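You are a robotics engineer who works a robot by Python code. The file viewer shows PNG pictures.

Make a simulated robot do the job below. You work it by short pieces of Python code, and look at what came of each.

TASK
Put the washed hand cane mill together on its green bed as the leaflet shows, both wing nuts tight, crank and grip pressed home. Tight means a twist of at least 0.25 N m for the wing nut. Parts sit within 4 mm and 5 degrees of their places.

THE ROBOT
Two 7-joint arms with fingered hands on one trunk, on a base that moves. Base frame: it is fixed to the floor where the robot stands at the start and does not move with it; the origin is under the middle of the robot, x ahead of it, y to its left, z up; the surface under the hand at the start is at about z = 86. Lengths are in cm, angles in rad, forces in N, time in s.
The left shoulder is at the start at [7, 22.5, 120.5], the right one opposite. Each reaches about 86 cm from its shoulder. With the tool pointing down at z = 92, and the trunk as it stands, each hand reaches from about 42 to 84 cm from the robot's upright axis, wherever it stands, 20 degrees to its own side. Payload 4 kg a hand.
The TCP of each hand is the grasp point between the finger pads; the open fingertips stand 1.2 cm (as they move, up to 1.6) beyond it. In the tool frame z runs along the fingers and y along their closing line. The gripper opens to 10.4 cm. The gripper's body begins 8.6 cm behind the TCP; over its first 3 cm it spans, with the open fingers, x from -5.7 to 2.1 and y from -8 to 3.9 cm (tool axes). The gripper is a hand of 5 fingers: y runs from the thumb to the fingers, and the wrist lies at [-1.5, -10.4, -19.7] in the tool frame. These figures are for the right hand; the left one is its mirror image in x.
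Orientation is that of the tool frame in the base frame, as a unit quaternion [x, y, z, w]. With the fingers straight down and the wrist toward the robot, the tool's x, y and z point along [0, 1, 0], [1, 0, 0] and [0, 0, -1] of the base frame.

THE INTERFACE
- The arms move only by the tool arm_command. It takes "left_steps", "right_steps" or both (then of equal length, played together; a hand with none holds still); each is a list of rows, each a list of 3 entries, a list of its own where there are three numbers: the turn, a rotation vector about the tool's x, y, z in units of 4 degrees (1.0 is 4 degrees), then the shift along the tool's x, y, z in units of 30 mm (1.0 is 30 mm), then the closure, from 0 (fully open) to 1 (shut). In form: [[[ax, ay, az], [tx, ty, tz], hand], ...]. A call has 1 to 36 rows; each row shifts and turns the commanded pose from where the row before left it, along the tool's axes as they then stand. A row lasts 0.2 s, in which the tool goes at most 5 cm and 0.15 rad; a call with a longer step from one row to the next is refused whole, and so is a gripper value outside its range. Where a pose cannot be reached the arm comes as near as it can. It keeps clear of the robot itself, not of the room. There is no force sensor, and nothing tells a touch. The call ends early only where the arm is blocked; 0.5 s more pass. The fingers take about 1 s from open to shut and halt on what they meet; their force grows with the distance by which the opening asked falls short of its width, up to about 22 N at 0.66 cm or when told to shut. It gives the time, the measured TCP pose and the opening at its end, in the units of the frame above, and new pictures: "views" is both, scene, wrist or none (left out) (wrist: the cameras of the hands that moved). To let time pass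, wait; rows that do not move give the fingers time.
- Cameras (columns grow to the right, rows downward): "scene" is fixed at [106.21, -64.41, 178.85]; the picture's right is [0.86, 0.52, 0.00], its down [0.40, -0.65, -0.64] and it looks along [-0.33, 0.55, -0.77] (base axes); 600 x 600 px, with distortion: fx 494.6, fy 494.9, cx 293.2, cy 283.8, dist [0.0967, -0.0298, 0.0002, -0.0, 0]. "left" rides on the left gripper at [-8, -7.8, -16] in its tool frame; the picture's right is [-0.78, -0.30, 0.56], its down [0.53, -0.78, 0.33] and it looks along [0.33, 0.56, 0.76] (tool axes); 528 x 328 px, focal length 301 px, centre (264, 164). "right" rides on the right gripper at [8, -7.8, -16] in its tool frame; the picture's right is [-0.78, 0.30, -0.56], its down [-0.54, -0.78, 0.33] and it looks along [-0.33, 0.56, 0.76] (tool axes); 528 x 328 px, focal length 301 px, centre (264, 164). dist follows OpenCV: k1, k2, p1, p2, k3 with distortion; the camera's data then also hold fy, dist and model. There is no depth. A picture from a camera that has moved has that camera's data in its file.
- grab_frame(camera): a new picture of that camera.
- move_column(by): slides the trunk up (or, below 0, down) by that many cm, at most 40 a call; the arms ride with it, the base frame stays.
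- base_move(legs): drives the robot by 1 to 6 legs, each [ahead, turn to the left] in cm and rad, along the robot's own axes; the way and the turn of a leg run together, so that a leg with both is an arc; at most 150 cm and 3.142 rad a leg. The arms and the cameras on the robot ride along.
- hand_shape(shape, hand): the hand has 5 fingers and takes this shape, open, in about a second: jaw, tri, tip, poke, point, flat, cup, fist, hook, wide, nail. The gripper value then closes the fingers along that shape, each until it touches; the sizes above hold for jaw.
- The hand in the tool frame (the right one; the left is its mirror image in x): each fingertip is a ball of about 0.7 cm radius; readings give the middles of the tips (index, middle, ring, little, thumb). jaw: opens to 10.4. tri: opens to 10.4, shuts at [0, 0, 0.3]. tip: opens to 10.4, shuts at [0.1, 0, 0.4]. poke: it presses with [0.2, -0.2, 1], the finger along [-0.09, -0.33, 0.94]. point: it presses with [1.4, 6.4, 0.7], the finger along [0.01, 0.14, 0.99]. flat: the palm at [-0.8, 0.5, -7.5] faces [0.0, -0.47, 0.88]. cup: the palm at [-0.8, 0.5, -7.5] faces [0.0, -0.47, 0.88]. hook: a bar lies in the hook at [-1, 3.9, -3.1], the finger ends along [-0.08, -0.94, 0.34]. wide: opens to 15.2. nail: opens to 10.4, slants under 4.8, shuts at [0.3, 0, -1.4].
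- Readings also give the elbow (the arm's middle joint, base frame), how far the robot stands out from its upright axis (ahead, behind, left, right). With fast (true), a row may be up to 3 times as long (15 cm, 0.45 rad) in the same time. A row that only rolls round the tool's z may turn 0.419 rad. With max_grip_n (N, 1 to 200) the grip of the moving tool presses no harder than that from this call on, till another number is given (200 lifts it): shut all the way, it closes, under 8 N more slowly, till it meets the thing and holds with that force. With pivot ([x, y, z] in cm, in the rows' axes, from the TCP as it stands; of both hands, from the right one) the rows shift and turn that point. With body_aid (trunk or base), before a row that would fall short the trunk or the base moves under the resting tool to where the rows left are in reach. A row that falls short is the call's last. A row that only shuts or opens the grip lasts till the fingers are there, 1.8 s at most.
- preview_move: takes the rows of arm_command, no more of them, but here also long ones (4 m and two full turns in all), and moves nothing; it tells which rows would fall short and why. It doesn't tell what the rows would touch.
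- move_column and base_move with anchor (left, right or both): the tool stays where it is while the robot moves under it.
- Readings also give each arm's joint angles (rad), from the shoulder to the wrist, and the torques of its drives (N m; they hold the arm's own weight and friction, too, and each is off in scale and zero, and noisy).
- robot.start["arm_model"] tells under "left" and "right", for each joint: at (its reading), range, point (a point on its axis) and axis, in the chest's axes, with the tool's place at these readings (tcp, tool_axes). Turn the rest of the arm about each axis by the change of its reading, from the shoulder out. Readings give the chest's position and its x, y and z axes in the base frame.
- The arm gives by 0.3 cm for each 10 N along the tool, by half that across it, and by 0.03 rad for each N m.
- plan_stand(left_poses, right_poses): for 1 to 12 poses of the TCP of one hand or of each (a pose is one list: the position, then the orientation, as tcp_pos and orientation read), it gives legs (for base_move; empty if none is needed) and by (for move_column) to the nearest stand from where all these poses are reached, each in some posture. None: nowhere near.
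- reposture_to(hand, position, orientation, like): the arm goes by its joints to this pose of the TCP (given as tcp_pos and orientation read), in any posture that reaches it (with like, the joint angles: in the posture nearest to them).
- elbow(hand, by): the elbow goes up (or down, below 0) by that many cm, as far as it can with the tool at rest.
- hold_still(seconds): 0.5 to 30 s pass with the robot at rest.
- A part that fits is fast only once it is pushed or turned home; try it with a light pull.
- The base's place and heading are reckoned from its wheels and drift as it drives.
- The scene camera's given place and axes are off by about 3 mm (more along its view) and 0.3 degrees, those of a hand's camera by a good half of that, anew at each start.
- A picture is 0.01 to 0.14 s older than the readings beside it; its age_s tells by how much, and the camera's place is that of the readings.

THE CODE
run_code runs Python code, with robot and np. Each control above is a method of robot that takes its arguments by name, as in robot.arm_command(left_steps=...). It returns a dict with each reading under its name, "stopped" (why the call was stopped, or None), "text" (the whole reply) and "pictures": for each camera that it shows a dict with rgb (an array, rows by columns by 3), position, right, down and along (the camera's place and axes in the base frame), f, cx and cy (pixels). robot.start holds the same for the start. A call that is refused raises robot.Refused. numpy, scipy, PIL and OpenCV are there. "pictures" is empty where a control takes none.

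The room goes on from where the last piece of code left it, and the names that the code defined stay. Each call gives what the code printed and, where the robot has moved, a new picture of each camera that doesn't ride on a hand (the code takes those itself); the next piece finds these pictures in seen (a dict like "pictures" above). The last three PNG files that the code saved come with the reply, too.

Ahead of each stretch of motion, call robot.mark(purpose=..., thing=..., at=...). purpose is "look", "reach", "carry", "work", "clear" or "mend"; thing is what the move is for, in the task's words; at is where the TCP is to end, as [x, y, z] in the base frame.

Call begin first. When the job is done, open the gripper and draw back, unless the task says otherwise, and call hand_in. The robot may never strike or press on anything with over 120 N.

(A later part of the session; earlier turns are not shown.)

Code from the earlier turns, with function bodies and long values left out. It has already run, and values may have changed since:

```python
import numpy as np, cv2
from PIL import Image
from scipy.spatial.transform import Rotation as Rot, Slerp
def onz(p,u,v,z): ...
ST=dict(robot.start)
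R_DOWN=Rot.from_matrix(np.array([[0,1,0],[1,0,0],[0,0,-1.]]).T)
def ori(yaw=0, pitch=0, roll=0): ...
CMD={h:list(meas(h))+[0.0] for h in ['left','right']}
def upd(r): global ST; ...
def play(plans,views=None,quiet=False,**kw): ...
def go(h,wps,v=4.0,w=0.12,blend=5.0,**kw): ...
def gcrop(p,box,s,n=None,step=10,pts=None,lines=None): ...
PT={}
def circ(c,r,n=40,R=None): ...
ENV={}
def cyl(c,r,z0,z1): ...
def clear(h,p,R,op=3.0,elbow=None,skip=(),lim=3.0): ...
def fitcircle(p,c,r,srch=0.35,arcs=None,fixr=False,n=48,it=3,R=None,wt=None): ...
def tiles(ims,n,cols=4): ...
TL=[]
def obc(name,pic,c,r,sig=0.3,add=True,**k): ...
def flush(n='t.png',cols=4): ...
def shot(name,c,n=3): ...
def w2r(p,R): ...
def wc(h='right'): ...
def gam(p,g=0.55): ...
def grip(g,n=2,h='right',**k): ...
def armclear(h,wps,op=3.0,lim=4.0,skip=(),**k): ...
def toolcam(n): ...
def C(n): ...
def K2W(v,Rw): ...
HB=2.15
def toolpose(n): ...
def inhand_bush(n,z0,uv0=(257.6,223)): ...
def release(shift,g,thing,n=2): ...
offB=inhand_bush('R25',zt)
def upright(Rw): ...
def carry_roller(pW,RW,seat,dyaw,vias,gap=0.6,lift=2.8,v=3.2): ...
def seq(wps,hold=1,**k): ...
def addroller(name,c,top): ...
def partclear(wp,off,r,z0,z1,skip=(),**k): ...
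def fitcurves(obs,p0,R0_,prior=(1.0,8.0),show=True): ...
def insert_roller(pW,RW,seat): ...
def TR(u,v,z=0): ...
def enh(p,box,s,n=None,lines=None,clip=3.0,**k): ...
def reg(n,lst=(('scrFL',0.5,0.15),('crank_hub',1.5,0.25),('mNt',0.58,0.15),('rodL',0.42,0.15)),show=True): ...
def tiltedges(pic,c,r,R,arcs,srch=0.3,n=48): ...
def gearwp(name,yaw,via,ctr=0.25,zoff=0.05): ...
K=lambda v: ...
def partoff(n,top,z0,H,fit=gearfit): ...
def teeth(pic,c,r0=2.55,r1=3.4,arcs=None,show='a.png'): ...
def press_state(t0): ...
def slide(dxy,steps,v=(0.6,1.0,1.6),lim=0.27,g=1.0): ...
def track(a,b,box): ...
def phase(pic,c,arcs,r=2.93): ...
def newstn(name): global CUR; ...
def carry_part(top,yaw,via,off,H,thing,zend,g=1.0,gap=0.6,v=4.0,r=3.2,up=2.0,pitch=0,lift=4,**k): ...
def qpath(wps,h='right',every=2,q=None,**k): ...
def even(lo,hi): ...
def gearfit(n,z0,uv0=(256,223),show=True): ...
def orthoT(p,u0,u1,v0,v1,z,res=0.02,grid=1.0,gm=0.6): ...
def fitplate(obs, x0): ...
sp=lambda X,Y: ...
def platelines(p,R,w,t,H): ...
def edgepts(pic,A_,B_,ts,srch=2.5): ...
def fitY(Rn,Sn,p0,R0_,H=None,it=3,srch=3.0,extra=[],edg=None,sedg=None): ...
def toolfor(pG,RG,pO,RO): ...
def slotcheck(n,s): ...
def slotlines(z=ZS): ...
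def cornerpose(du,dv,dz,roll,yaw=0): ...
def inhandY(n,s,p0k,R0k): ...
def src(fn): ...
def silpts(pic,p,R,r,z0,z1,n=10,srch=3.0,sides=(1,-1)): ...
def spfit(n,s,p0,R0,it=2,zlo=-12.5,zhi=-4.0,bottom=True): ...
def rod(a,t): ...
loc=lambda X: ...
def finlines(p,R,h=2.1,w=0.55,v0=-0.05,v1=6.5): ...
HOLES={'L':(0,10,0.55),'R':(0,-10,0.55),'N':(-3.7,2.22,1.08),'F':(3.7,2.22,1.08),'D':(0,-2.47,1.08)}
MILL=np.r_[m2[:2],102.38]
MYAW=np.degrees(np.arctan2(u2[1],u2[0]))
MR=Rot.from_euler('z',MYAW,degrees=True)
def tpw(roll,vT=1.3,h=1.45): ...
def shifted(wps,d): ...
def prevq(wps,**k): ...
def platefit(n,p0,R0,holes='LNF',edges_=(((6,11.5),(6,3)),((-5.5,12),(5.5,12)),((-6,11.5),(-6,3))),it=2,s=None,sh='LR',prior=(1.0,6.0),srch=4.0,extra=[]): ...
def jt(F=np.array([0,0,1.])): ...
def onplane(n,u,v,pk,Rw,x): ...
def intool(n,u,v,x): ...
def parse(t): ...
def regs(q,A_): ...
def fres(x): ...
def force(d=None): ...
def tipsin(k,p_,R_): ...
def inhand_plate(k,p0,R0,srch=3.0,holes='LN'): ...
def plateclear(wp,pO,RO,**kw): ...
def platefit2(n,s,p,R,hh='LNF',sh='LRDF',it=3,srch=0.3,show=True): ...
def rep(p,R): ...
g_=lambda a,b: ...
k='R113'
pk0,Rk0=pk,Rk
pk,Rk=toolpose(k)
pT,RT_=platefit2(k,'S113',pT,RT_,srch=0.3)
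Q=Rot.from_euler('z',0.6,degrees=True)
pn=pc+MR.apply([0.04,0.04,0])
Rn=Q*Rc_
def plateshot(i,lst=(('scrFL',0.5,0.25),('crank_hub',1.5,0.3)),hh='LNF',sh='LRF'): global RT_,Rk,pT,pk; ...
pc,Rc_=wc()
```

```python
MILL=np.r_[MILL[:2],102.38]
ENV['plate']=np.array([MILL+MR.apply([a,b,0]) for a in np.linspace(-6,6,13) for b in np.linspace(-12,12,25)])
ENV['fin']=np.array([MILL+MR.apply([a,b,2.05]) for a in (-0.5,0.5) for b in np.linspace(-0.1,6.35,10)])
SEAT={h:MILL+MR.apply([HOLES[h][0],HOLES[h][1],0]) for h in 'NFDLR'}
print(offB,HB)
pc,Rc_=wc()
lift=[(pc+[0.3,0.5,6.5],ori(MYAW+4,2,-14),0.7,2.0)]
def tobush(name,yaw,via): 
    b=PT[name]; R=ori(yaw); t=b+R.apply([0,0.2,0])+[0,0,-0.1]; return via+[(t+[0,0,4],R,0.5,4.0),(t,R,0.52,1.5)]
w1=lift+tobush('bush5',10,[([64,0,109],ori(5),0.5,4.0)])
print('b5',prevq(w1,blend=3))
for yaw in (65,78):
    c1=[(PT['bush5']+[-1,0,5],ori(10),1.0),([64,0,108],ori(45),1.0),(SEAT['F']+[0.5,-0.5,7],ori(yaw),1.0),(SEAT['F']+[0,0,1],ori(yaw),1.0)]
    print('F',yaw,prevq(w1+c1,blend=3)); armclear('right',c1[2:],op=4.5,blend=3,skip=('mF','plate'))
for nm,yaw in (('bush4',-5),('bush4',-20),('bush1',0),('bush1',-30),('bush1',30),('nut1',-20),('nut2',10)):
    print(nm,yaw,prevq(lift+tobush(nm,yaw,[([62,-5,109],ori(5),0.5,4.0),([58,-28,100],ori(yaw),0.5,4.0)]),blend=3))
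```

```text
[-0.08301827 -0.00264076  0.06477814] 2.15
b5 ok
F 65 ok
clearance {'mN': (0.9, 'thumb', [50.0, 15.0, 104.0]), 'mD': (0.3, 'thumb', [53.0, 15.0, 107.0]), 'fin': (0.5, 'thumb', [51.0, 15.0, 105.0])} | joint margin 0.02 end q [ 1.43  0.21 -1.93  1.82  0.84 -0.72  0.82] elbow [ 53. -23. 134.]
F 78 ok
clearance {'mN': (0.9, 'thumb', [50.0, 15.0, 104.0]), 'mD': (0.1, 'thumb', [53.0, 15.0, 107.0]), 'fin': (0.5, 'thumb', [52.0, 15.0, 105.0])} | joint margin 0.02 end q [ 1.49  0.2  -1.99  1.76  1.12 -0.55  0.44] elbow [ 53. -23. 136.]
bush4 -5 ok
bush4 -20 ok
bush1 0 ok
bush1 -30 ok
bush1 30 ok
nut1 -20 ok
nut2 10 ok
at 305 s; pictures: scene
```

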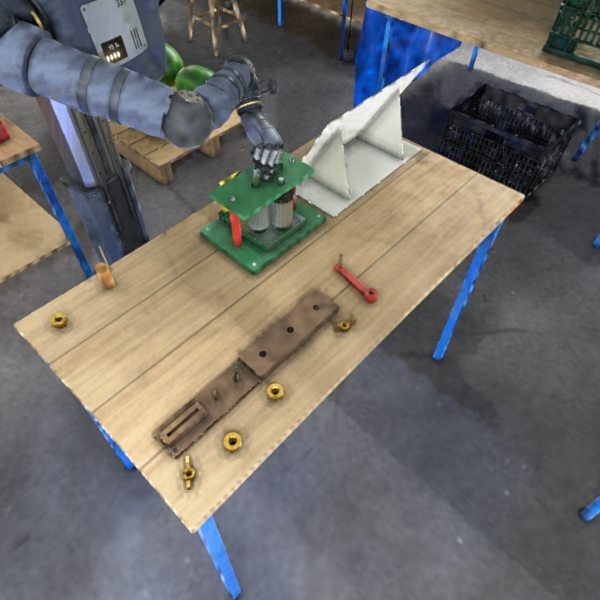

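```python
ENV['mD']=np.concatenate([cyl(PT['mDt'],0.65,102.4,105.1),cyl(PT['mDt'],0.48,105.1,107.1)])
for h in 'FND':
    for yaw in ((60,70,78,90,100) if h!='D' else (-12,0,10,20,78)):
        print(h,yaw,clear('right',SEAT[h]+[0,0,1.15],ori(yaw),op=4.3,skip=('m'+h,'plate','spL','spR'),lim=2.5))
```

```text
F 60 [('mD', 'thumb', 0.9), ('fin', 'thumb', 1.5)]
F 70 [('mD', 'thumb', 1.4), ('fin', 'fing', 2.0)]
F 78 [('mD', 'thumb', 1.8), ('fin', 'fing', 1.5)]
F 90 [('mD', 'thumb', 2.5), ('fin', 'fing', 0.9)]
F 100 [('fin', 'fing', 0.3)]
N 60 [('fin', 'fing', 0.6)]
N 70 [('mD', 'thumb', 2.5), ('fin', 'curl', 1.0)]
N 78 [('mD', 'thumb', 2.0), ('fin', 'curl', 1.0)]
N 90 [('mD', 'thumb', 1.4), ('fin', 'curl', 1.2)]
N 100 [('mD', 'thumb', 0.9), ('fin', 'thumb', 1.3)]
D -12 [('fin', 'fing', 2.3)]
D 0 [('mF', 'fing', 2.0), ('fin', 'fing', 1.8)]
D 10 [('mF', 'fing', 1.6), ('fin', 'fing', 1.4)]
D 20 [('mF', 'fing', 1.4), ('fin', 'fing', 1.0)]
D 78 [('mN', 'fing', 2.0), ('mF', 'fing', 1.9), ('fin', 'fing', -0.3)]
at 305 s; pictures: none, as the robot has not moved
```

```python
release([0,0,0.2],0.76,'top plate',n=2); print(ST['right_grip_width'],force())
if ST['right_grip_width']>2.0:
    b=PT['bush5']; R=ori(15); t=b+R.apply([0,0.1,0])+[0,0,-0.1]
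    robot.mark(purpose='reach',thing='bush',at=[float(x) for x in t])
    pc,Rc_=wc()
    wp=[(pc+[0.0,0.3,6.0],ori(MYAW+2,3,-17),0.7,2.0),([64,0,109],ori(8),0.4,4.0),(t+[0,0,4],R,0.0,4.0)]
    go('right',wp,blend=3)
    r=robot.hand_shape(shape='tri',hand='right'); upd(r); CMD['right'][2]=0.0
    shot('R116','right'); shot('S116','scene')
    c,_=obc('bush5','R116',PT['bush5'],1.65,add=False,srch=0.45); TL.clear()
    Image.fromarray(cv2.resize(gam(C('R116'),0.7)['rgb'],None,fx=2,fy=2,interpolation=cv2.INTER_CUBIC)).save('a.png')
    gcrop(gam(C('S116'),0.8),(195,135,335,280),7,'b.png',step=None)
    print(toolpose('R116')[0].round(2),wc()[0].round(2))
```

```text
t=306.5 right tcp [ 50.51  14.79 104.04] err [-0.01 -0.15  0.07] rot err [-0.  -0.3  0.2] w 2.76
2.76 (-1.5, array([ 0. ,  0.2, -1.4]), array([-1.25, -0.51, -0.32, -0.29,  0.04,  0.14,  0.01]))
t=310.7 right tcp [ 79.   -24.97  92.13] err [ 0.19 -0.16  0.2 ] rot err [ 0.  -0.2  0.3] w 9.45
bush5 R116 [ 78.41 -24.94  88.03] r 1.65 rms 0.005
[ 78.74 -25.01  92.01] [ 78.55 -25.05  91.93]
at 315 s; pictures: scene, a.png, b.png
```

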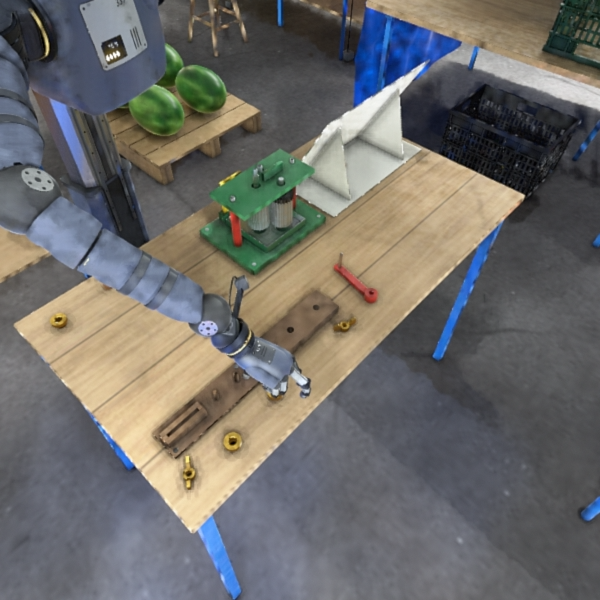

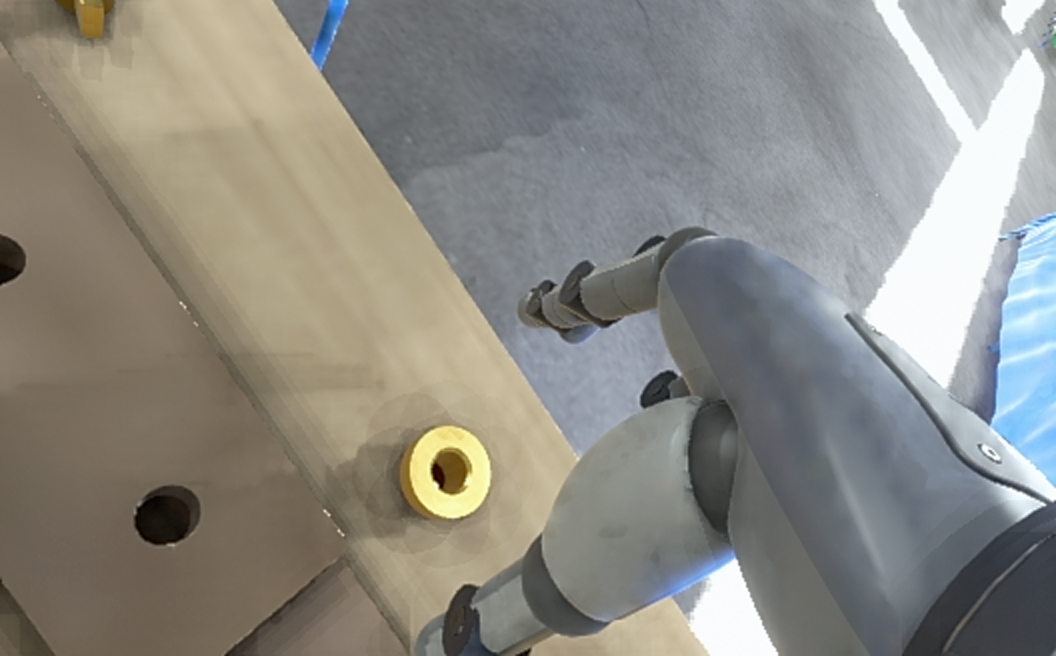

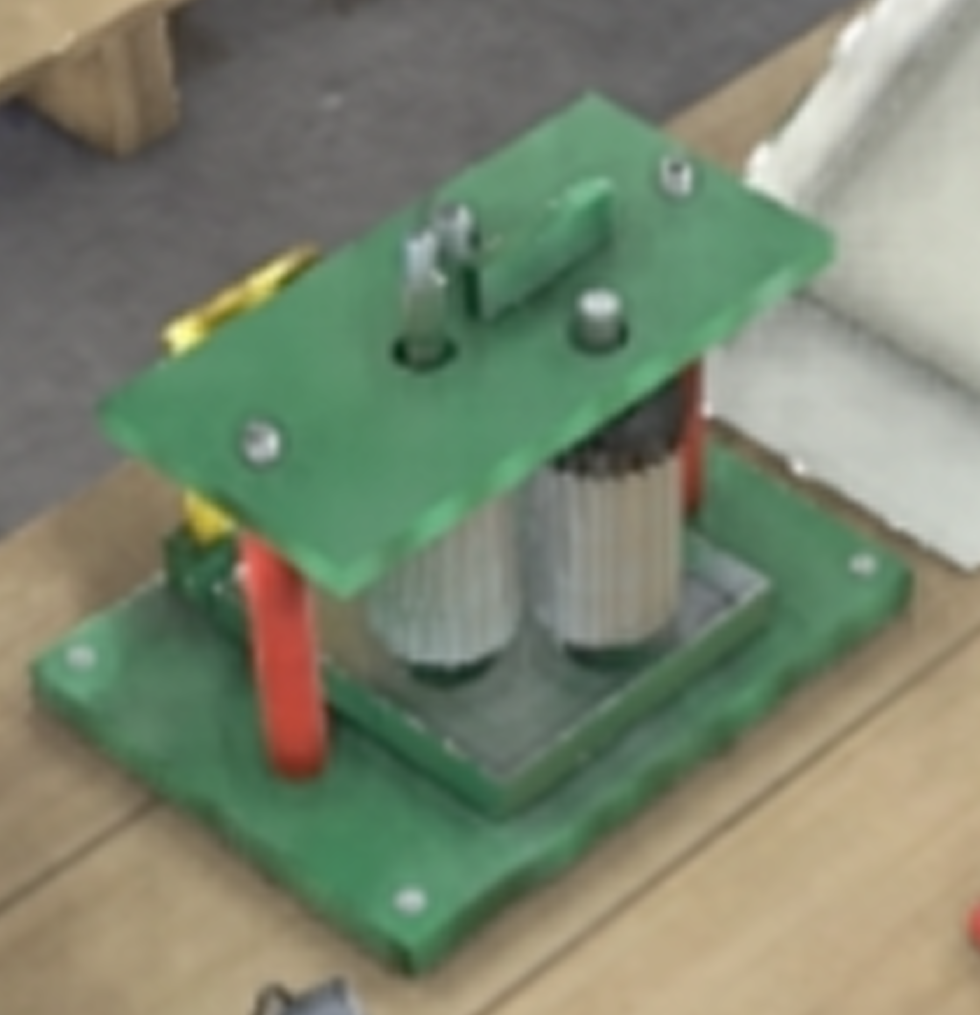

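```python
pk,Rk=toolpose('R116'); pc,Rc_=wc()
d=(c-Rk.apply([offB[0],offB[1],0.08]))-pk; print(d.round(2))
go('right',[(pc+d*[1,1,0.45],Rc_,0.45),(pc+d,Rc_,0.54)],v=1.3,blend=1)
grip(1.0,1,max_grip_n=10); even(2.3,3.6)
shot('R117','right'); cB=inhand_bush('R117',0.08); flush('a.png',1)
```

```text
[-0.25  0.1  -4.06]
t=318.2 right tcp [ 78.83 -24.85  87.98] err [ 0.27 -0.14  0.11] rot err [ 0.  -0.2  0.3] w 4.97
t=319.5 right tcp [ 78.81 -24.83  88.  ] err [ 0.25 -0.12  0.13] rot err [ 0.  -0.2  0.2] w 2.89
even True 2.89 [[0.89, 1.82, 0.43], [-0.88, 2.06, 0.42], [0.05, -2.23, 0.27]]
inhand R117_t [-0.21 -0.03  0.08] r 1.64 rms 0.005
at 319 s; pictures: scene, a.png
```

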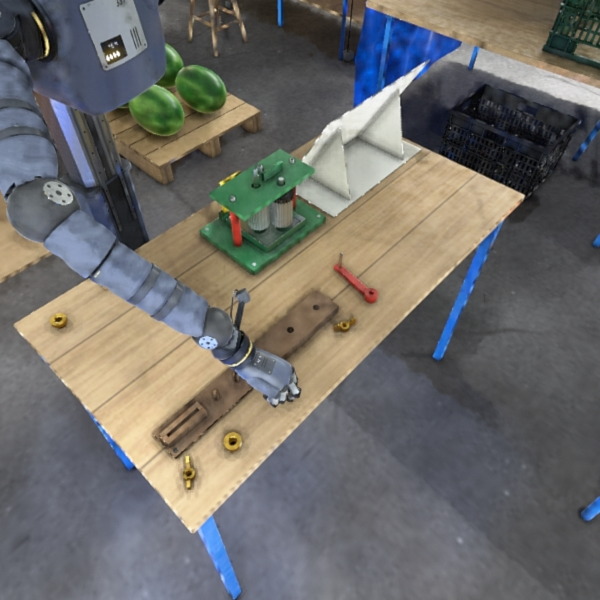

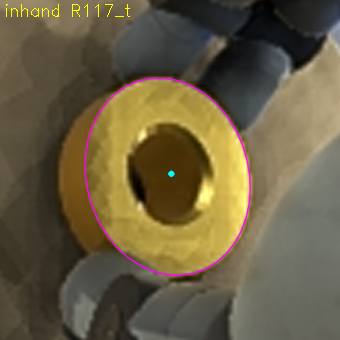

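```python
def carry_b(h,yaw,via,cB,gap=0.6):
    top=PT['m%st'%h]; Rp=ori(yaw); tgt=top+[0,0,HB+gap]-K2W(cB,Rp); pc,Rc_=wc()
    wp=[(pc+[0,0,4],Rc_,1.0,2.5)]+via+[(tgt+[0,0,1.5],Rp,1.0,3.0),(tgt,Rp,1.0,1.2)]
    armclear('right',wp+[(np.r_[tgt[:2],103.6],Rp,1.0)],op=3,blend=3,skip=('m'+h,'plate')); partclear(wp,R_DOWN.inv().apply(cB),1.65,-HB,0,blend=3)
    s=prevq(wp+[(np.r_[tgt[:2],103.4],Rp,1.0)],blend=3); print(s)
    return (wp,tgt) if s=='ok' else (None,None)
wp,tgt=carry_b('F',72,[([68,-4,104],ori(42),1.0,4.0),([61,12,108.3],ori(68),1.0,4.0)],cB)
```

```text
clearance {'mD': (1.7, 'thumb', [54.0, 16.0, 104.0]), 'fin': (1.8, 'fing', [54.0, 16.0, 104.0])} | joint margin 0.46 end q [ 1.51  0.18 -2.01  1.78  0.98 -0.58  0.68] elbow [ 53. -22. 136.]
part clearance {'mD': (3.7, [54.0, 16.0, 107.0]), 'fin': (1.5, [54.0, 16.0, 107.0])}
ok
at 319 s; pictures: scene
```

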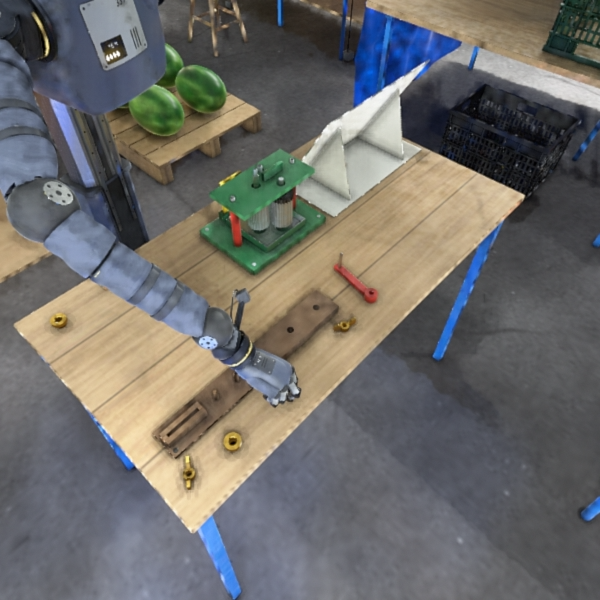

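```python
robot.mark(purpose='carry',thing='bush',at=[float(tgt[0]),float(tgt[1]),103.5])
go('right',wp,blend=3); even(2.3,3.6); print(ST['right_joint angles'],ST['right_elbow'])
shot('R118','right'); shot('S118','scene')
gcrop(gam(C('R118'),0.7),(0,0,528,328),2.2,'a.png',lines=finlines(MILL,MR,h=2.05,w=0.5,v0=-0.12,v1=6.35)+[circ(PT[k],0.55) for k in ('mNt','mFt','mDt','rodL')],step=None)
```

```text
t=323.8 right tcp [ 54.51  16.29 106.3 ] err [-0.02 -0.11  0.11] rot err [ 0.1 -0.1  0.5] w 2.58
even True 2.58 [[0.89, 1.82, 0.43], [-0.89, 1.84, 0.33], [0.04, -2.07, 0.32]]
[1.552, 0.206, -1.963, 1.824, 1.051, -0.618, 0.634] [52.96, -23.26, 137.63]
at 324 s; pictures: scene, a.png
```

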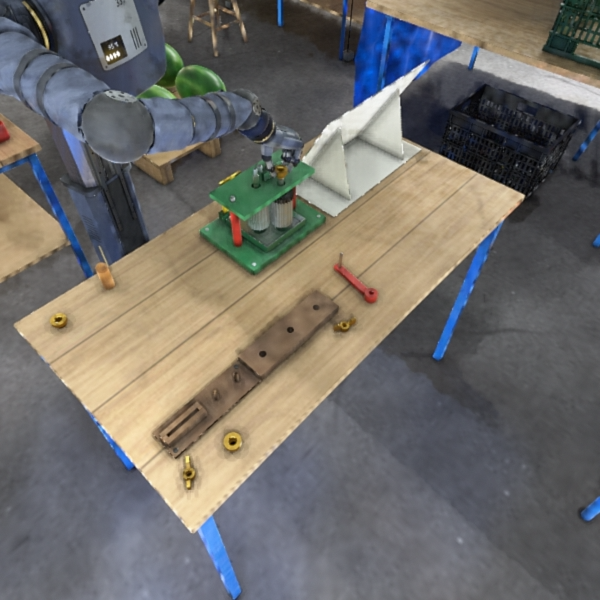

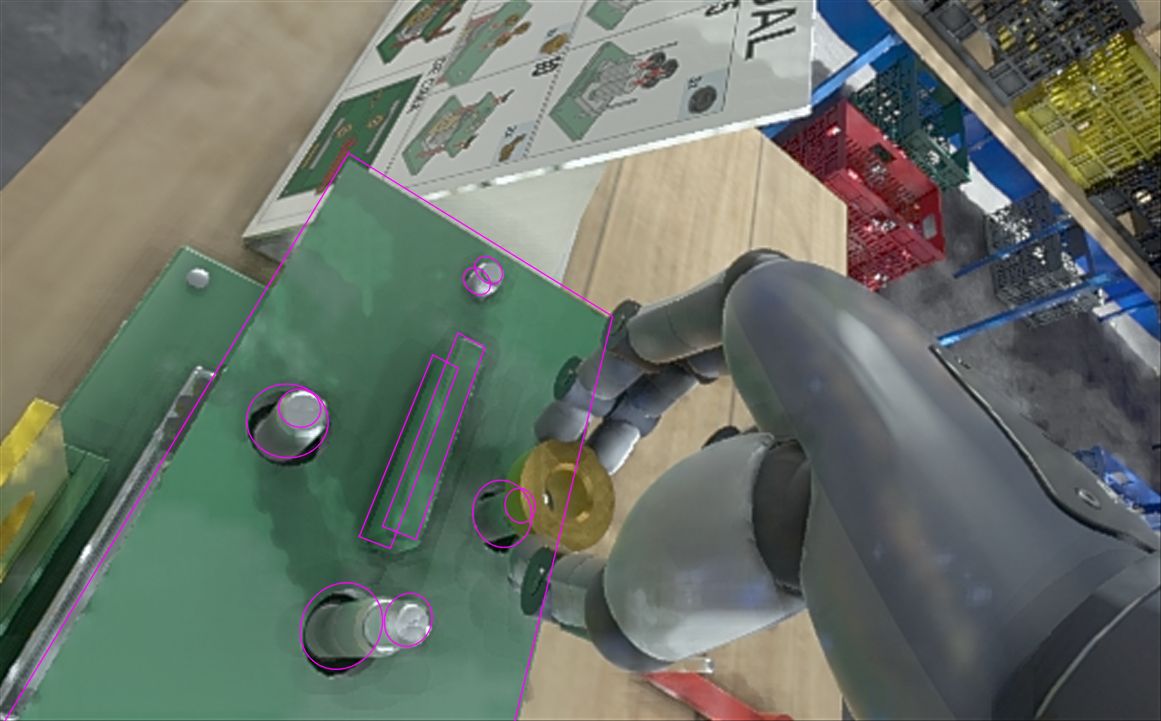

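```python
n='R118'
reg(n,lst=(('scrNL',0.5,0.2),('rodL',0.42,0.15),('mNt',0.58,0.15),('mDt',0.38,0.15)),show=False)
HC={}
for h,arcs in (('N',[(110,360)]),('D',[(90,290)]),('F',[(100,290)])):
    HC[h],r_=obc('h'+h,n,SEAT[h],1.11,add=False,srch=0.25,arcs=arcs,fixr=True); print('   vs nominal',MR.inv().apply(HC[h]-SEAT[h]).round(2),'shaft top vs hole',MR.inv().apply(PT['m%st'%h]-HC[h]).round(2))
cB=inhand_bush(n,0.05); flush('a.png',4)
pk,Rk=toolpose(n); bt=pk+Rk.apply(cB-[0,0,HB]); print('bush bottom',bt.round(2),'vs shaft',(bt-PT['mFt']).round(2),'vs hole',(bt-HC['F']).round(2), 'tilt',Rk.as_euler('ZYX',degrees=True).round(1))
gcrop(gam(C('S118'),0.8),(260,150,305,195),16,'b.png',lines=[circ(bt,1.05),circ(bt+[0,0,HB],1.65),circ(PT['mFt'],0.58),circ(HC['F'],1.11)],step=None)
```

```text
scrNL R118 [43.52 28.23 88.07] r 0.49 rms 0.011
rodL R118 [ 52.51  24.19 103.35] r 0.47 rms 0.014
mNt R118 [ 47.29  17.49 103.54] r 0.57 rms 0.010
mDt R118 [ 49.93  12.04 107.12] r 0.39 rms 0.013
  big L0 gear3_old [-1.9 -0.2]
  big R45 mFt [-0.9 -0.9]
  big R55 mDt [ 0.7 -0.9]
cost 121.9 n 523 {'scene': [-0.01, 0.04, 0.79, 0.18, -0.13, 0.17], 'left': [0.03, -0.04, -0.08, 0.15, -0.12, 0.02], 'right': [-0.03, -0.25, -0.11, -0.05, -0.13, -0.25]} {'B': [-0.18, -0.13, -0.04], 'M': [-0.22, -0.07, 0.01], 'B2': [-0.2, 0.02, -0.13], 'C': [-0.14, -0.08, -0.16], 'M2': [-0.19, -0.08, -0.14]}
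hN R118 [ 47.09  17.35 102.38] r 1.11 rms 0.011
   vs nominal [ 0.   -0.15  0.  ] shaft top vs hole [0.04 0.21 1.16]
hD R118 [ 49.72  12.01 102.38] r 1.11 rms 0.008
   vs nominal [ 0.02 -0.11  0.  ] shaft top vs hole [0.1  0.12 4.75]
hF R118 [ 54.3   15.83 102.38] r 1.11 rms 0.012
   vs nominal [ 0.   -0.11  0.  ] shaft top vs hole [0.01 0.19 1.15]
inhand R118_t [-0.1  -0.05  0.05] r 1.63 rms 0.008
bush bottom [ 54.26  15.95 104.27] vs shaft [-0.09 -0.06  0.74] vs hole [-0.04  0.13  1.89] tilt [72.4 -0.1 -0. ]
at 324 s; pictures: a.png, b.png
```

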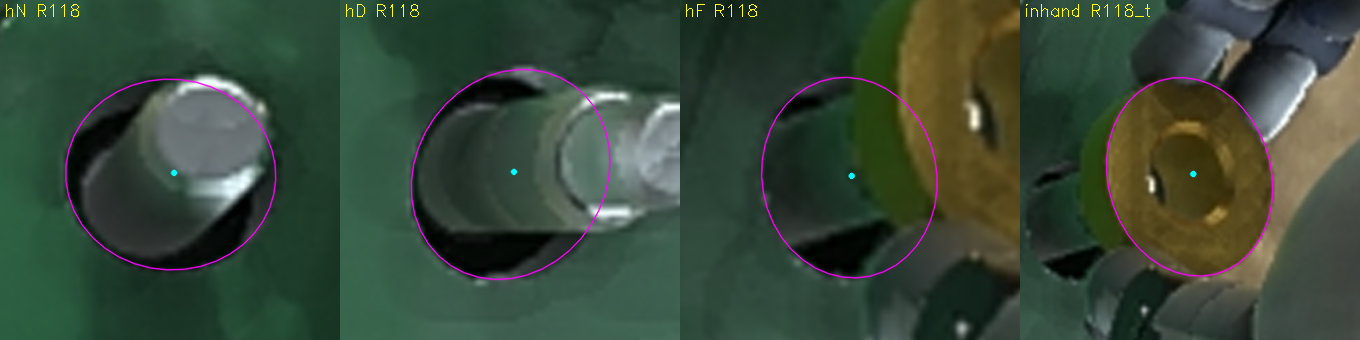

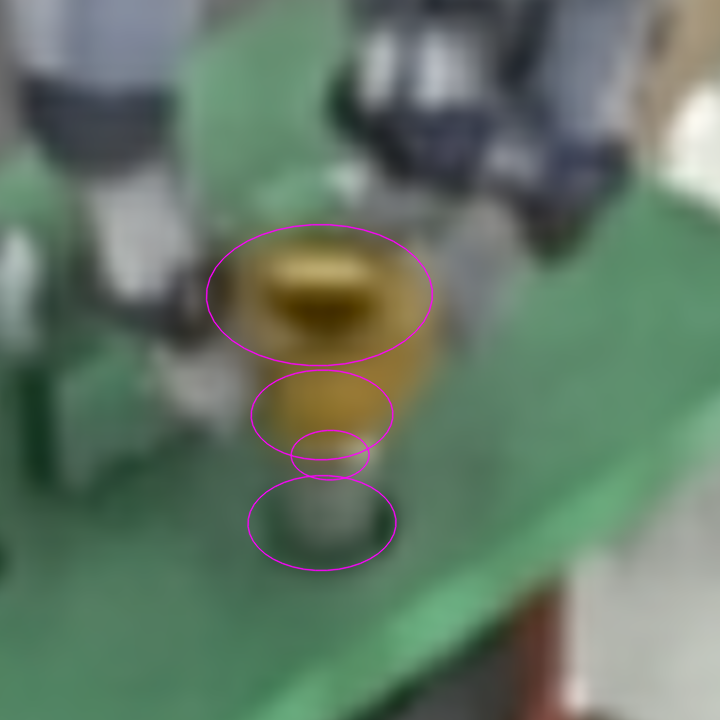

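```python
def seat_bush(h,bt,zstop=0.3):
    pc,Rc_=wc(); ds=PT['m%st'%h]-bt; dh=HC[h]-bt
    z1=ds[2]-0.5
    seq([(pc+[ds[0],ds[1],-0.1],Rc_,1.0),(pc+[ds[0],ds[1],z1],Rc_,1.0)],v=0.5,hold=1 if np.linalg.norm(ds[:2])>0.15 else 0); f=force(); print(f)
    if f[0]<-2.8: print('held up'); return False
    wp=[(pc+[dh[0],dh[1],dh[2]+0.25],Rc_,1.0,1.2 if h=='D' else 0.4),(pc+[dh[0],dh[1],dh[2]-1.23+zstop],Rc_,1.0,0.4)]
    go('right',wp,v=0.5,blend=0.05); f=force(); print(f); return f[0]>-2.8
print(seat_bush('F',bt)); even(2.3,3.6)
shot('R119','right'); shot('S119','scene')
gcrop(gam(C('R119'),0.7),(130,130,340,300),5,'a.png',step=None)
```

```text
t=324.8 right tcp [ 54.52  16.27 105.14] err [-0.1  -0.19  0.19] rot err [ 0.1 -0.1  0.5] w 2.58
(0.4, array([ 0.4,  0.7, -0.4]), array([-0.1 , -0.07,  0.19, -0.25, -0.06,  0.04,  0.02]))
t=326.2 right tcp [ 54.54  16.03 103.58] err [-0.03 -0.24  0.2 ] rot err [ 0.1 -0.1  0.5] w 2.58
(-4.1, array([-0.4, -1.6, -2.1]), array([-0.59, -0.22, -1.4 ,  0.02,  0.18, -0.45, -0.14]))
False
even True 2.58 [[0.89, 1.82, 0.43], [-0.89, 1.84, 0.33], [0.04, -2.07, 0.32]]
at 326 s; pictures: scene, a.png
```

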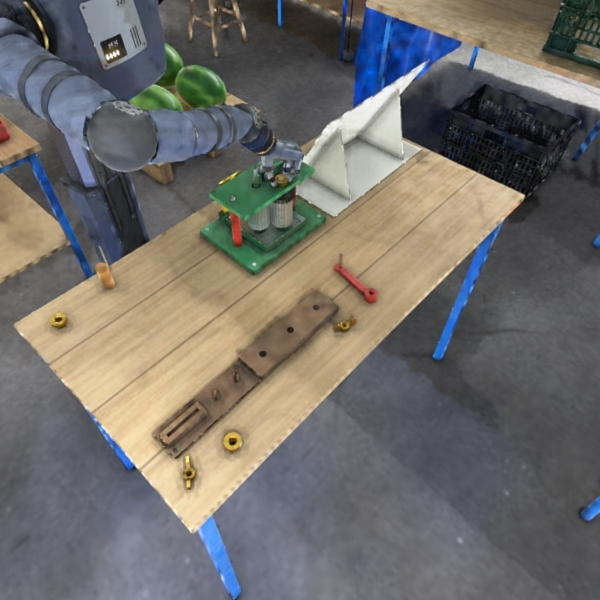

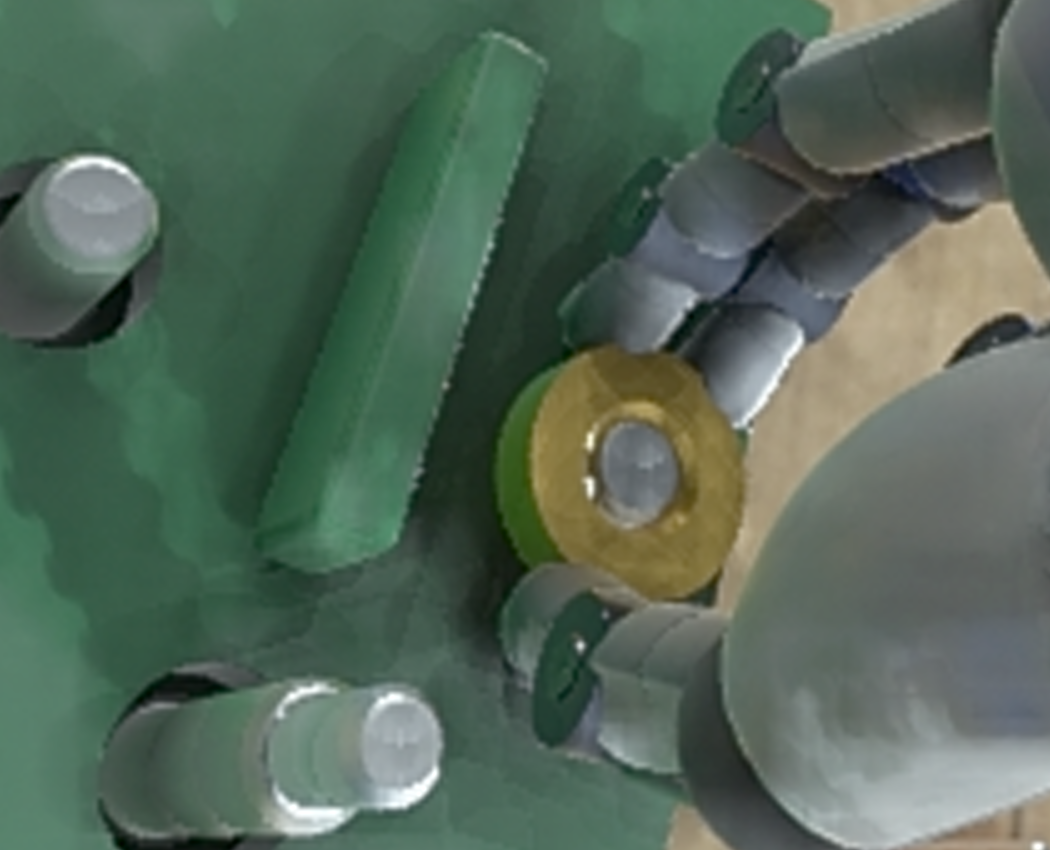

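```python
def release2(shift,g,thing,n=2):
    pc,Rc_=wc(); robot.mark(purpose='clear',thing=thing,at=[float(x) for x in pc+[0,0,4]])
    c=w2r(pc+np.array(shift),Rc_); return play({'right':[(c[0],c[1],g)]*n},max_grip_n=200)
release2([0,0,0.25],0.6,'bush')
n='R120'; shot(n,'right')
reg(n,lst=(('scrNL',0.5,0.2),('rodL',0.42,0.15),('mNt',0.58,0.15),('mDt',0.38,0.15)),show=False)
gcrop(gam(C(n),0.7),(200,170,310,270),9,'a.png',lines=[circ(HC['F']+[0,0,0.92],1.65),circ(HC['F'],1.65),circ(np.r_[HC['F'][:2],103.52],0.56)],step=None)
```

```text
t=327.1 right tcp [ 54.55  16.13 103.74] err [-0.02 -0.14  0.11] rot err [ 0.1 -0.1  0.5] w 3.57
scrNL R120 [43.41 28.17 88.06] r 0.49 rms 0.009
rodL R120 [ 52.48  24.22 103.34] r 0.41 rms 0.008
mNt R120 [ 47.23  17.41 103.54] r 0.57 rms 0.009
mDt R120 [ 49.89  11.95 107.13] r 0.39 rms 0.011
  big L0 gear3_old [-1.9 -0.2]
  big R45 mFt [-0.9 -0.9]
  big R55 mDt [ 0.7 -0.9]
cost 126.2 n 531 {'scene': [-0.02, 0.05, 0.77, 0.18, -0.14, 0.17], 'left': [0.03, -0.05, -0.08, 0.15, -0.11, 0.02], 'right': [-0.01, -0.26, -0.1, -0.04, -0.12, -0.25]} {'B': [-0.19, -0.12, -0.04], 'M': [-0.22, -0.07, 0.0], 'B2': [-0.21, 0.02, -0.13], 'C': [-0.15, -0.07, -0.17], 'M2': [-0.2, -0.08, -0.14]}
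at 327 s; pictures: scene, a.png
```

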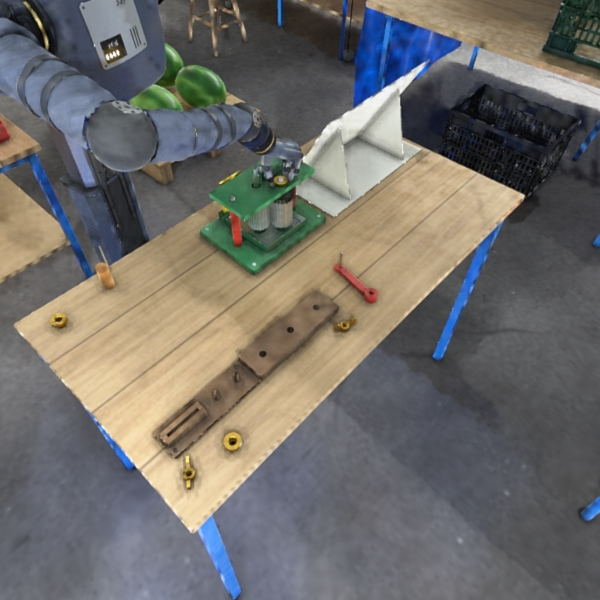

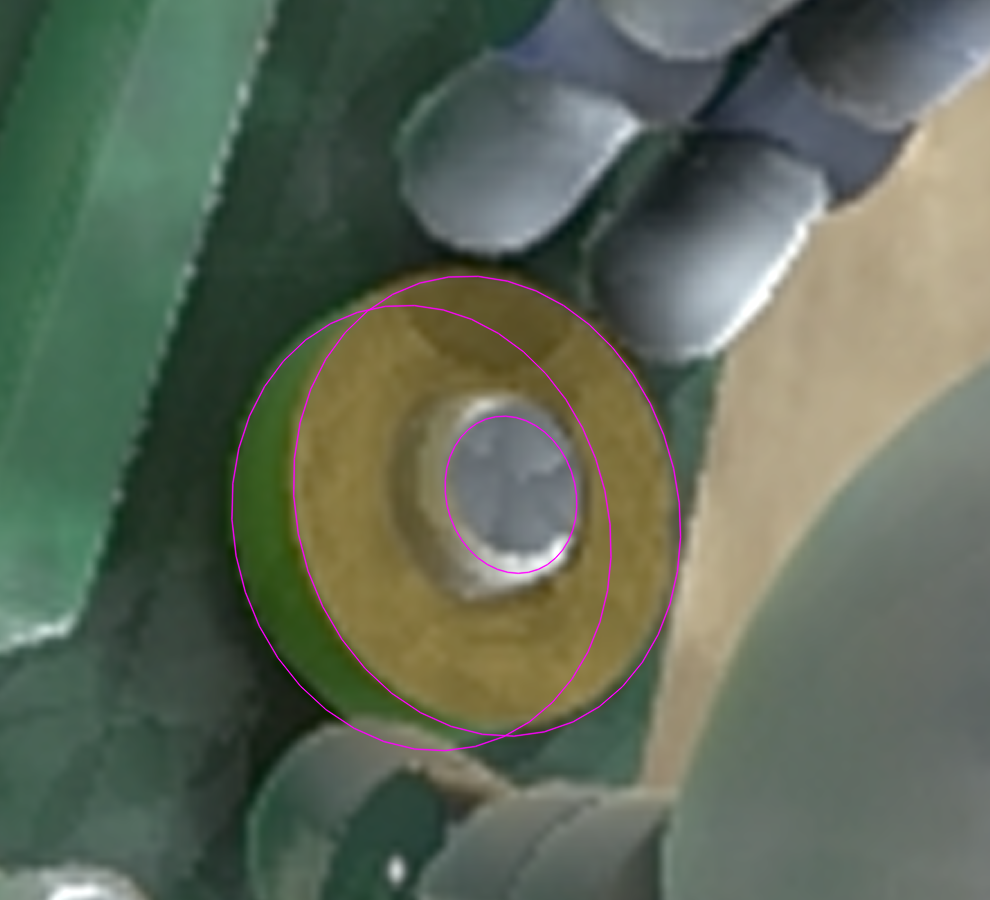

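```python
def reach_b(name,yaw,via,bias=(0.25,0.0)):
    b=PT[name]; R=ori(yaw); t=b-K2W(offB,R)*[1,1,0]-[bias[0],bias[1],0.15]; pc,Rc_=wc()
    wp=via+[(t+[0,0,3.2],R,0.48,3.5),(t,R,0.52,1.3)]
    armclear('right',wp,op=5,blend=3,skip=('plate',)); s=prevq(wp,blend=3); print(s)
    if s!='ok': return False
    robot.mark(purpose='reach',thing='bush',at=[float(x) for x in t]); go('right',wp,blend=3); return True
pc,Rc_=wc()
if reach_b('bush4',0,[(pc+[0.3,0,4],Rc_,0.56,2.0),([62,10,108.5],ori(62),0.52,4.0),([71,-18,100],ori(22),0.5,4.0)]):
    n='R121'; shot(n,'right'); k=n+'_t'; c0=onz(C(k),257.6,223,0.08); c0,_,_,_=fitcircle(C(k),c0,1.64,srch=0.5,fixr=True); cB,_=obc('bush',k,c0,1.64,add=False,srch=0.15); flush('a.png',1)
    print(ST['right_joint angles'],ST['right_elbow'])
    Image.fromarray(cv2.resize(gam(C(n),0.7)['rgb'],None,fx=2,fy=2,interpolation=cv2.INTER_CUBIC)).save('b.png')
```

```text
clearance {'mF': (1.9, 'thumb', [54.0, 16.0, 105.0]), 'mD': (2.2, 'thumb', [54.0, 16.0, 105.0]), 'fin': (2.0, 'fing', [54.0, 16.0, 105.0])} | joint margin 0.39 end q [ 1.17  0.72 -2.07  0.83  1.68 -0.17  0.26] elbow [ 44. -39. 128.]
ok
t=332.7 right tcp [ 77.82 -37.52  87.82] err [ 0.5  -0.03 -0.03] rot err [ 0.1 -0.2  0.2] w 5.03
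bush R121_t [-0.21 -0.09  0.08] r 1.65 rms 0.005
[1.147, 0.723, -1.983, 0.817, 1.672, -0.206, 0.202] [43.64, -38.57, 127.84]
at 333 s; pictures: scene, a.png, b.png
```

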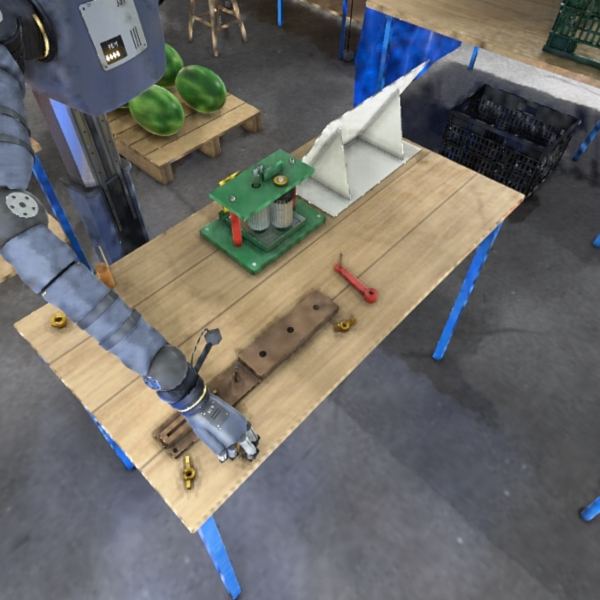

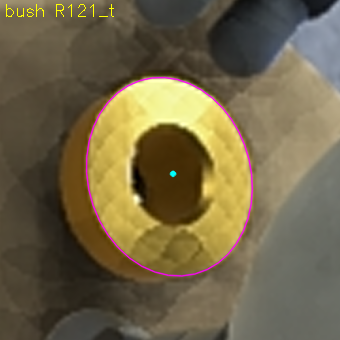

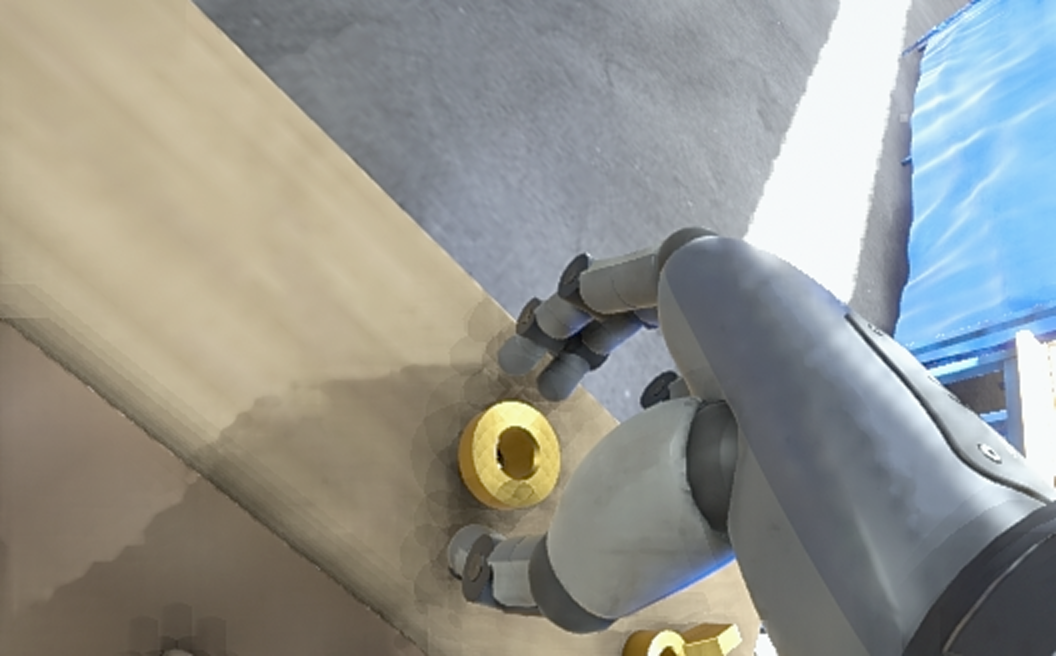

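```python
grip(1.0,1,max_grip_n=10)
if even(2.3,3.6):
    cB=np.array([-0.1,-0.05,0.1])
    wp,tgt=carry_b('N',80,[([64,-10,106],ori(40),1.0,4.0),([51,10,111.5],ori(74),1.0,4.0),([47.4,17,110.2],ori(80),1.0,3.0)],cB)
    if wp:
        robot.mark(purpose='carry',thing='bush',at=[float(tgt[0]),float(tgt[1]),103.5])
        go('right',wp,blend=3); even(2.3,3.6); print(ST['right_joint angles'],ST['right_elbow'])
        shot('R122','right'); shot('S122','scene')
        gcrop(gam(C('R122'),0.7),(0,0,528,328),2.2,'a.png',lines=finlines(MILL,MR,h=2.05,w=0.5,v0=-0.12,v1=6.35)+[circ(PT[k],0.55) for k in ('mNt','mFt','mDt','rodL')],step=None)
```

```text
t=334.4 right tcp [ 77.8  -37.55  87.78] err [ 0.48 -0.06 -0.07] rot err [-0.1 -0.1  0.2] w 2.47
even True 2.47 [[0.87, 1.7, 0.41], [-0.95, 1.71, 0.36], [0.05, -2.32, 0.24]]
clearance {'mD': (2.1, 'thumb', [47.0, 18.0, 104.0]), 'fin': (1.1, 'curl', [47.0, 18.0, 104.0]), 'mF': (3.8, 'curl', [47.0, 18.0, 104.0])} | joint margin 0.40 end q [ 1.48  0.14 -2.01  1.92  0.87 -0.64  0.74] elbow [ 53. -21. 135.]
part clearance {'mD': (3.8, [47.0, 18.0, 106.0]), 'fin': (1.5, [47.0, 18.0, 106.0])}
ok
t=340.0 right tcp [ 47.24  17.49 106.23] err [-0.08 -0.33  0.04] rot err [ 0.1 -0.   0.3] w 2.25
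even False 2.25 [[0.87, 1.7, 0.41], [-0.77, 1.68, 0.47], [0.05, -2.32, 0.24]]
[1.477, 0.176, -1.923, 1.958, 0.944, -0.703, 0.654] [52.65, -22.16, 135.9]
at 340 s; pictures: scene, a.png
```

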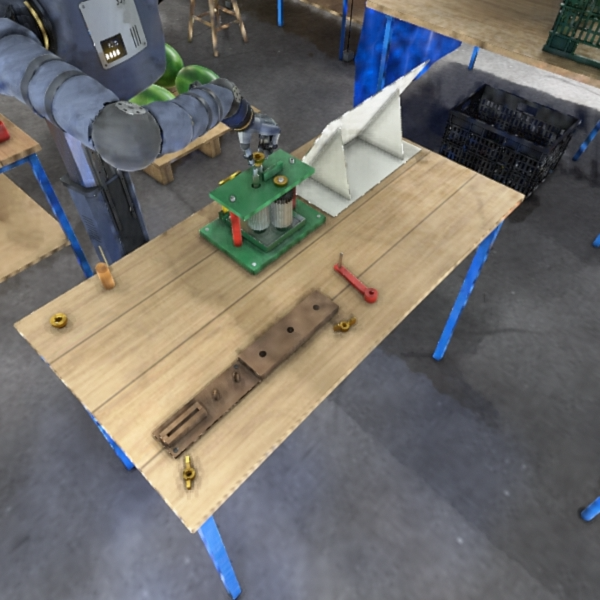

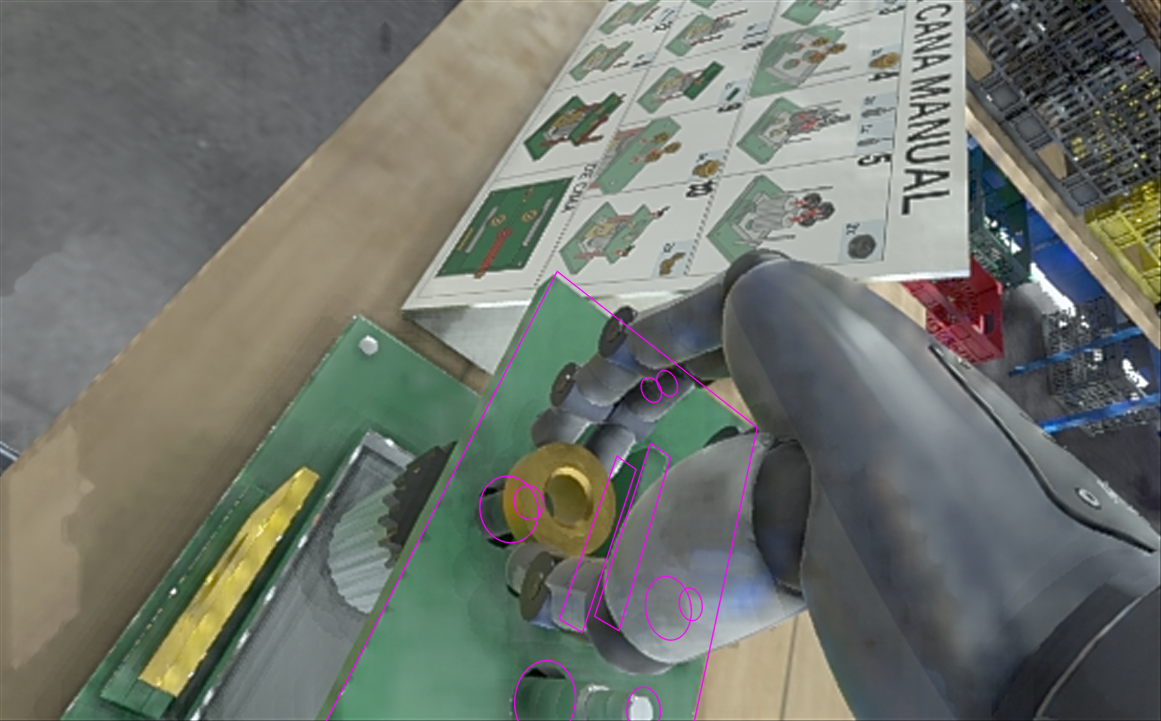

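```python
n='R122'
reg(n,lst=(('scrNL',0.5,0.2),('mDt',0.38,0.15)),show=False)
hN,_=obc('hN',n,HC['N'],1.11,add=False,srch=0.25,arcs=[(130,310)],fixr=True); print(HC['N'].round(2))
cB=inhand_bush(n,0.1); c2,_=obc('bore',n+'_t',cB,0.8,add=False,srch=0.12); flush('a.png',4)
pk,Rk=toolpose(n); bt=pk+Rk.apply(cB-[0,0,HB]); print('bush bottom',bt.round(2),'vs shaft',(bt-PT['mNt']).round(2),'vs hole',(bt-HC['N']).round(2),(bt-hN).round(2), 'tilt',Rk.as_euler('ZYX',degrees=True).round(1))
a=gcrop(gam(C('S122'),0.8),(238,138,283,183),14,None,lines=[circ(bt,1.05),circ(bt+[0,0,HB],1.65),circ(PT['mNt'],0.58),circ(HC['N'],1.11)],step=None)
b=gcrop(gam(C(n),0.7),(205,185,295,275),7,None,lines=[circ(bt+[0,0,HB-0.92],1.65),circ(bt+[0,0,HB],1.65),circ(np.r_[PT['mNt'][:2],102.38],0.65),circ(HC['N'],1.11)],step=None)
tiles([a,b],'b.png',2)
```

```text
scrNL R122 [43.27 28.24 88.05] r 0.50 rms 0.008
mDt R122 [ 49.78  12.03 107.13] r 0.38 rms 0.008
  big L0 gear3_old [-1.9 -0.2]
  big R45 mFt [-0.9 -0.9]
  big R55 mDt [ 0.7 -0.9]
cost 127.2 n 535 {'scene': [-0.03, 0.05, 0.76, 0.18, -0.14, 0.17], 'left': [0.04, -0.05, -0.08, 0.15, -0.12, 0.02], 'right': [-0.01, -0.26, -0.1, -0.04, -0.12, -0.25]} {'B': [-0.19, -0.12, -0.04], 'M': [-0.23, -0.07, 0.0], 'B2': [-0.22, 0.02, -0.14], 'C': [-0.15, -0.07, -0.17], 'M2': [-0.2, -0.07, -0.14]}
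hN R122 [ 47.07  17.35 102.38] r 1.11 rms 0.014
[ 47.09  17.35 102.38]
inhand R122_t [-0.23 -0.09  0.1 ] r 1.65 rms 0.006
bore R122_t [-0.22 -0.09  0.1 ] r 0.87 rms 0.010
bush bottom [ 47.05  17.16 104.25] vs shaft [-0.13 -0.38  0.71] vs hole [-0.03 -0.2   1.87] [-0.02 -0.19  1.87] tilt [80.3 -0.1  0.2]
at 340 s; pictures: a.png, b.png
```

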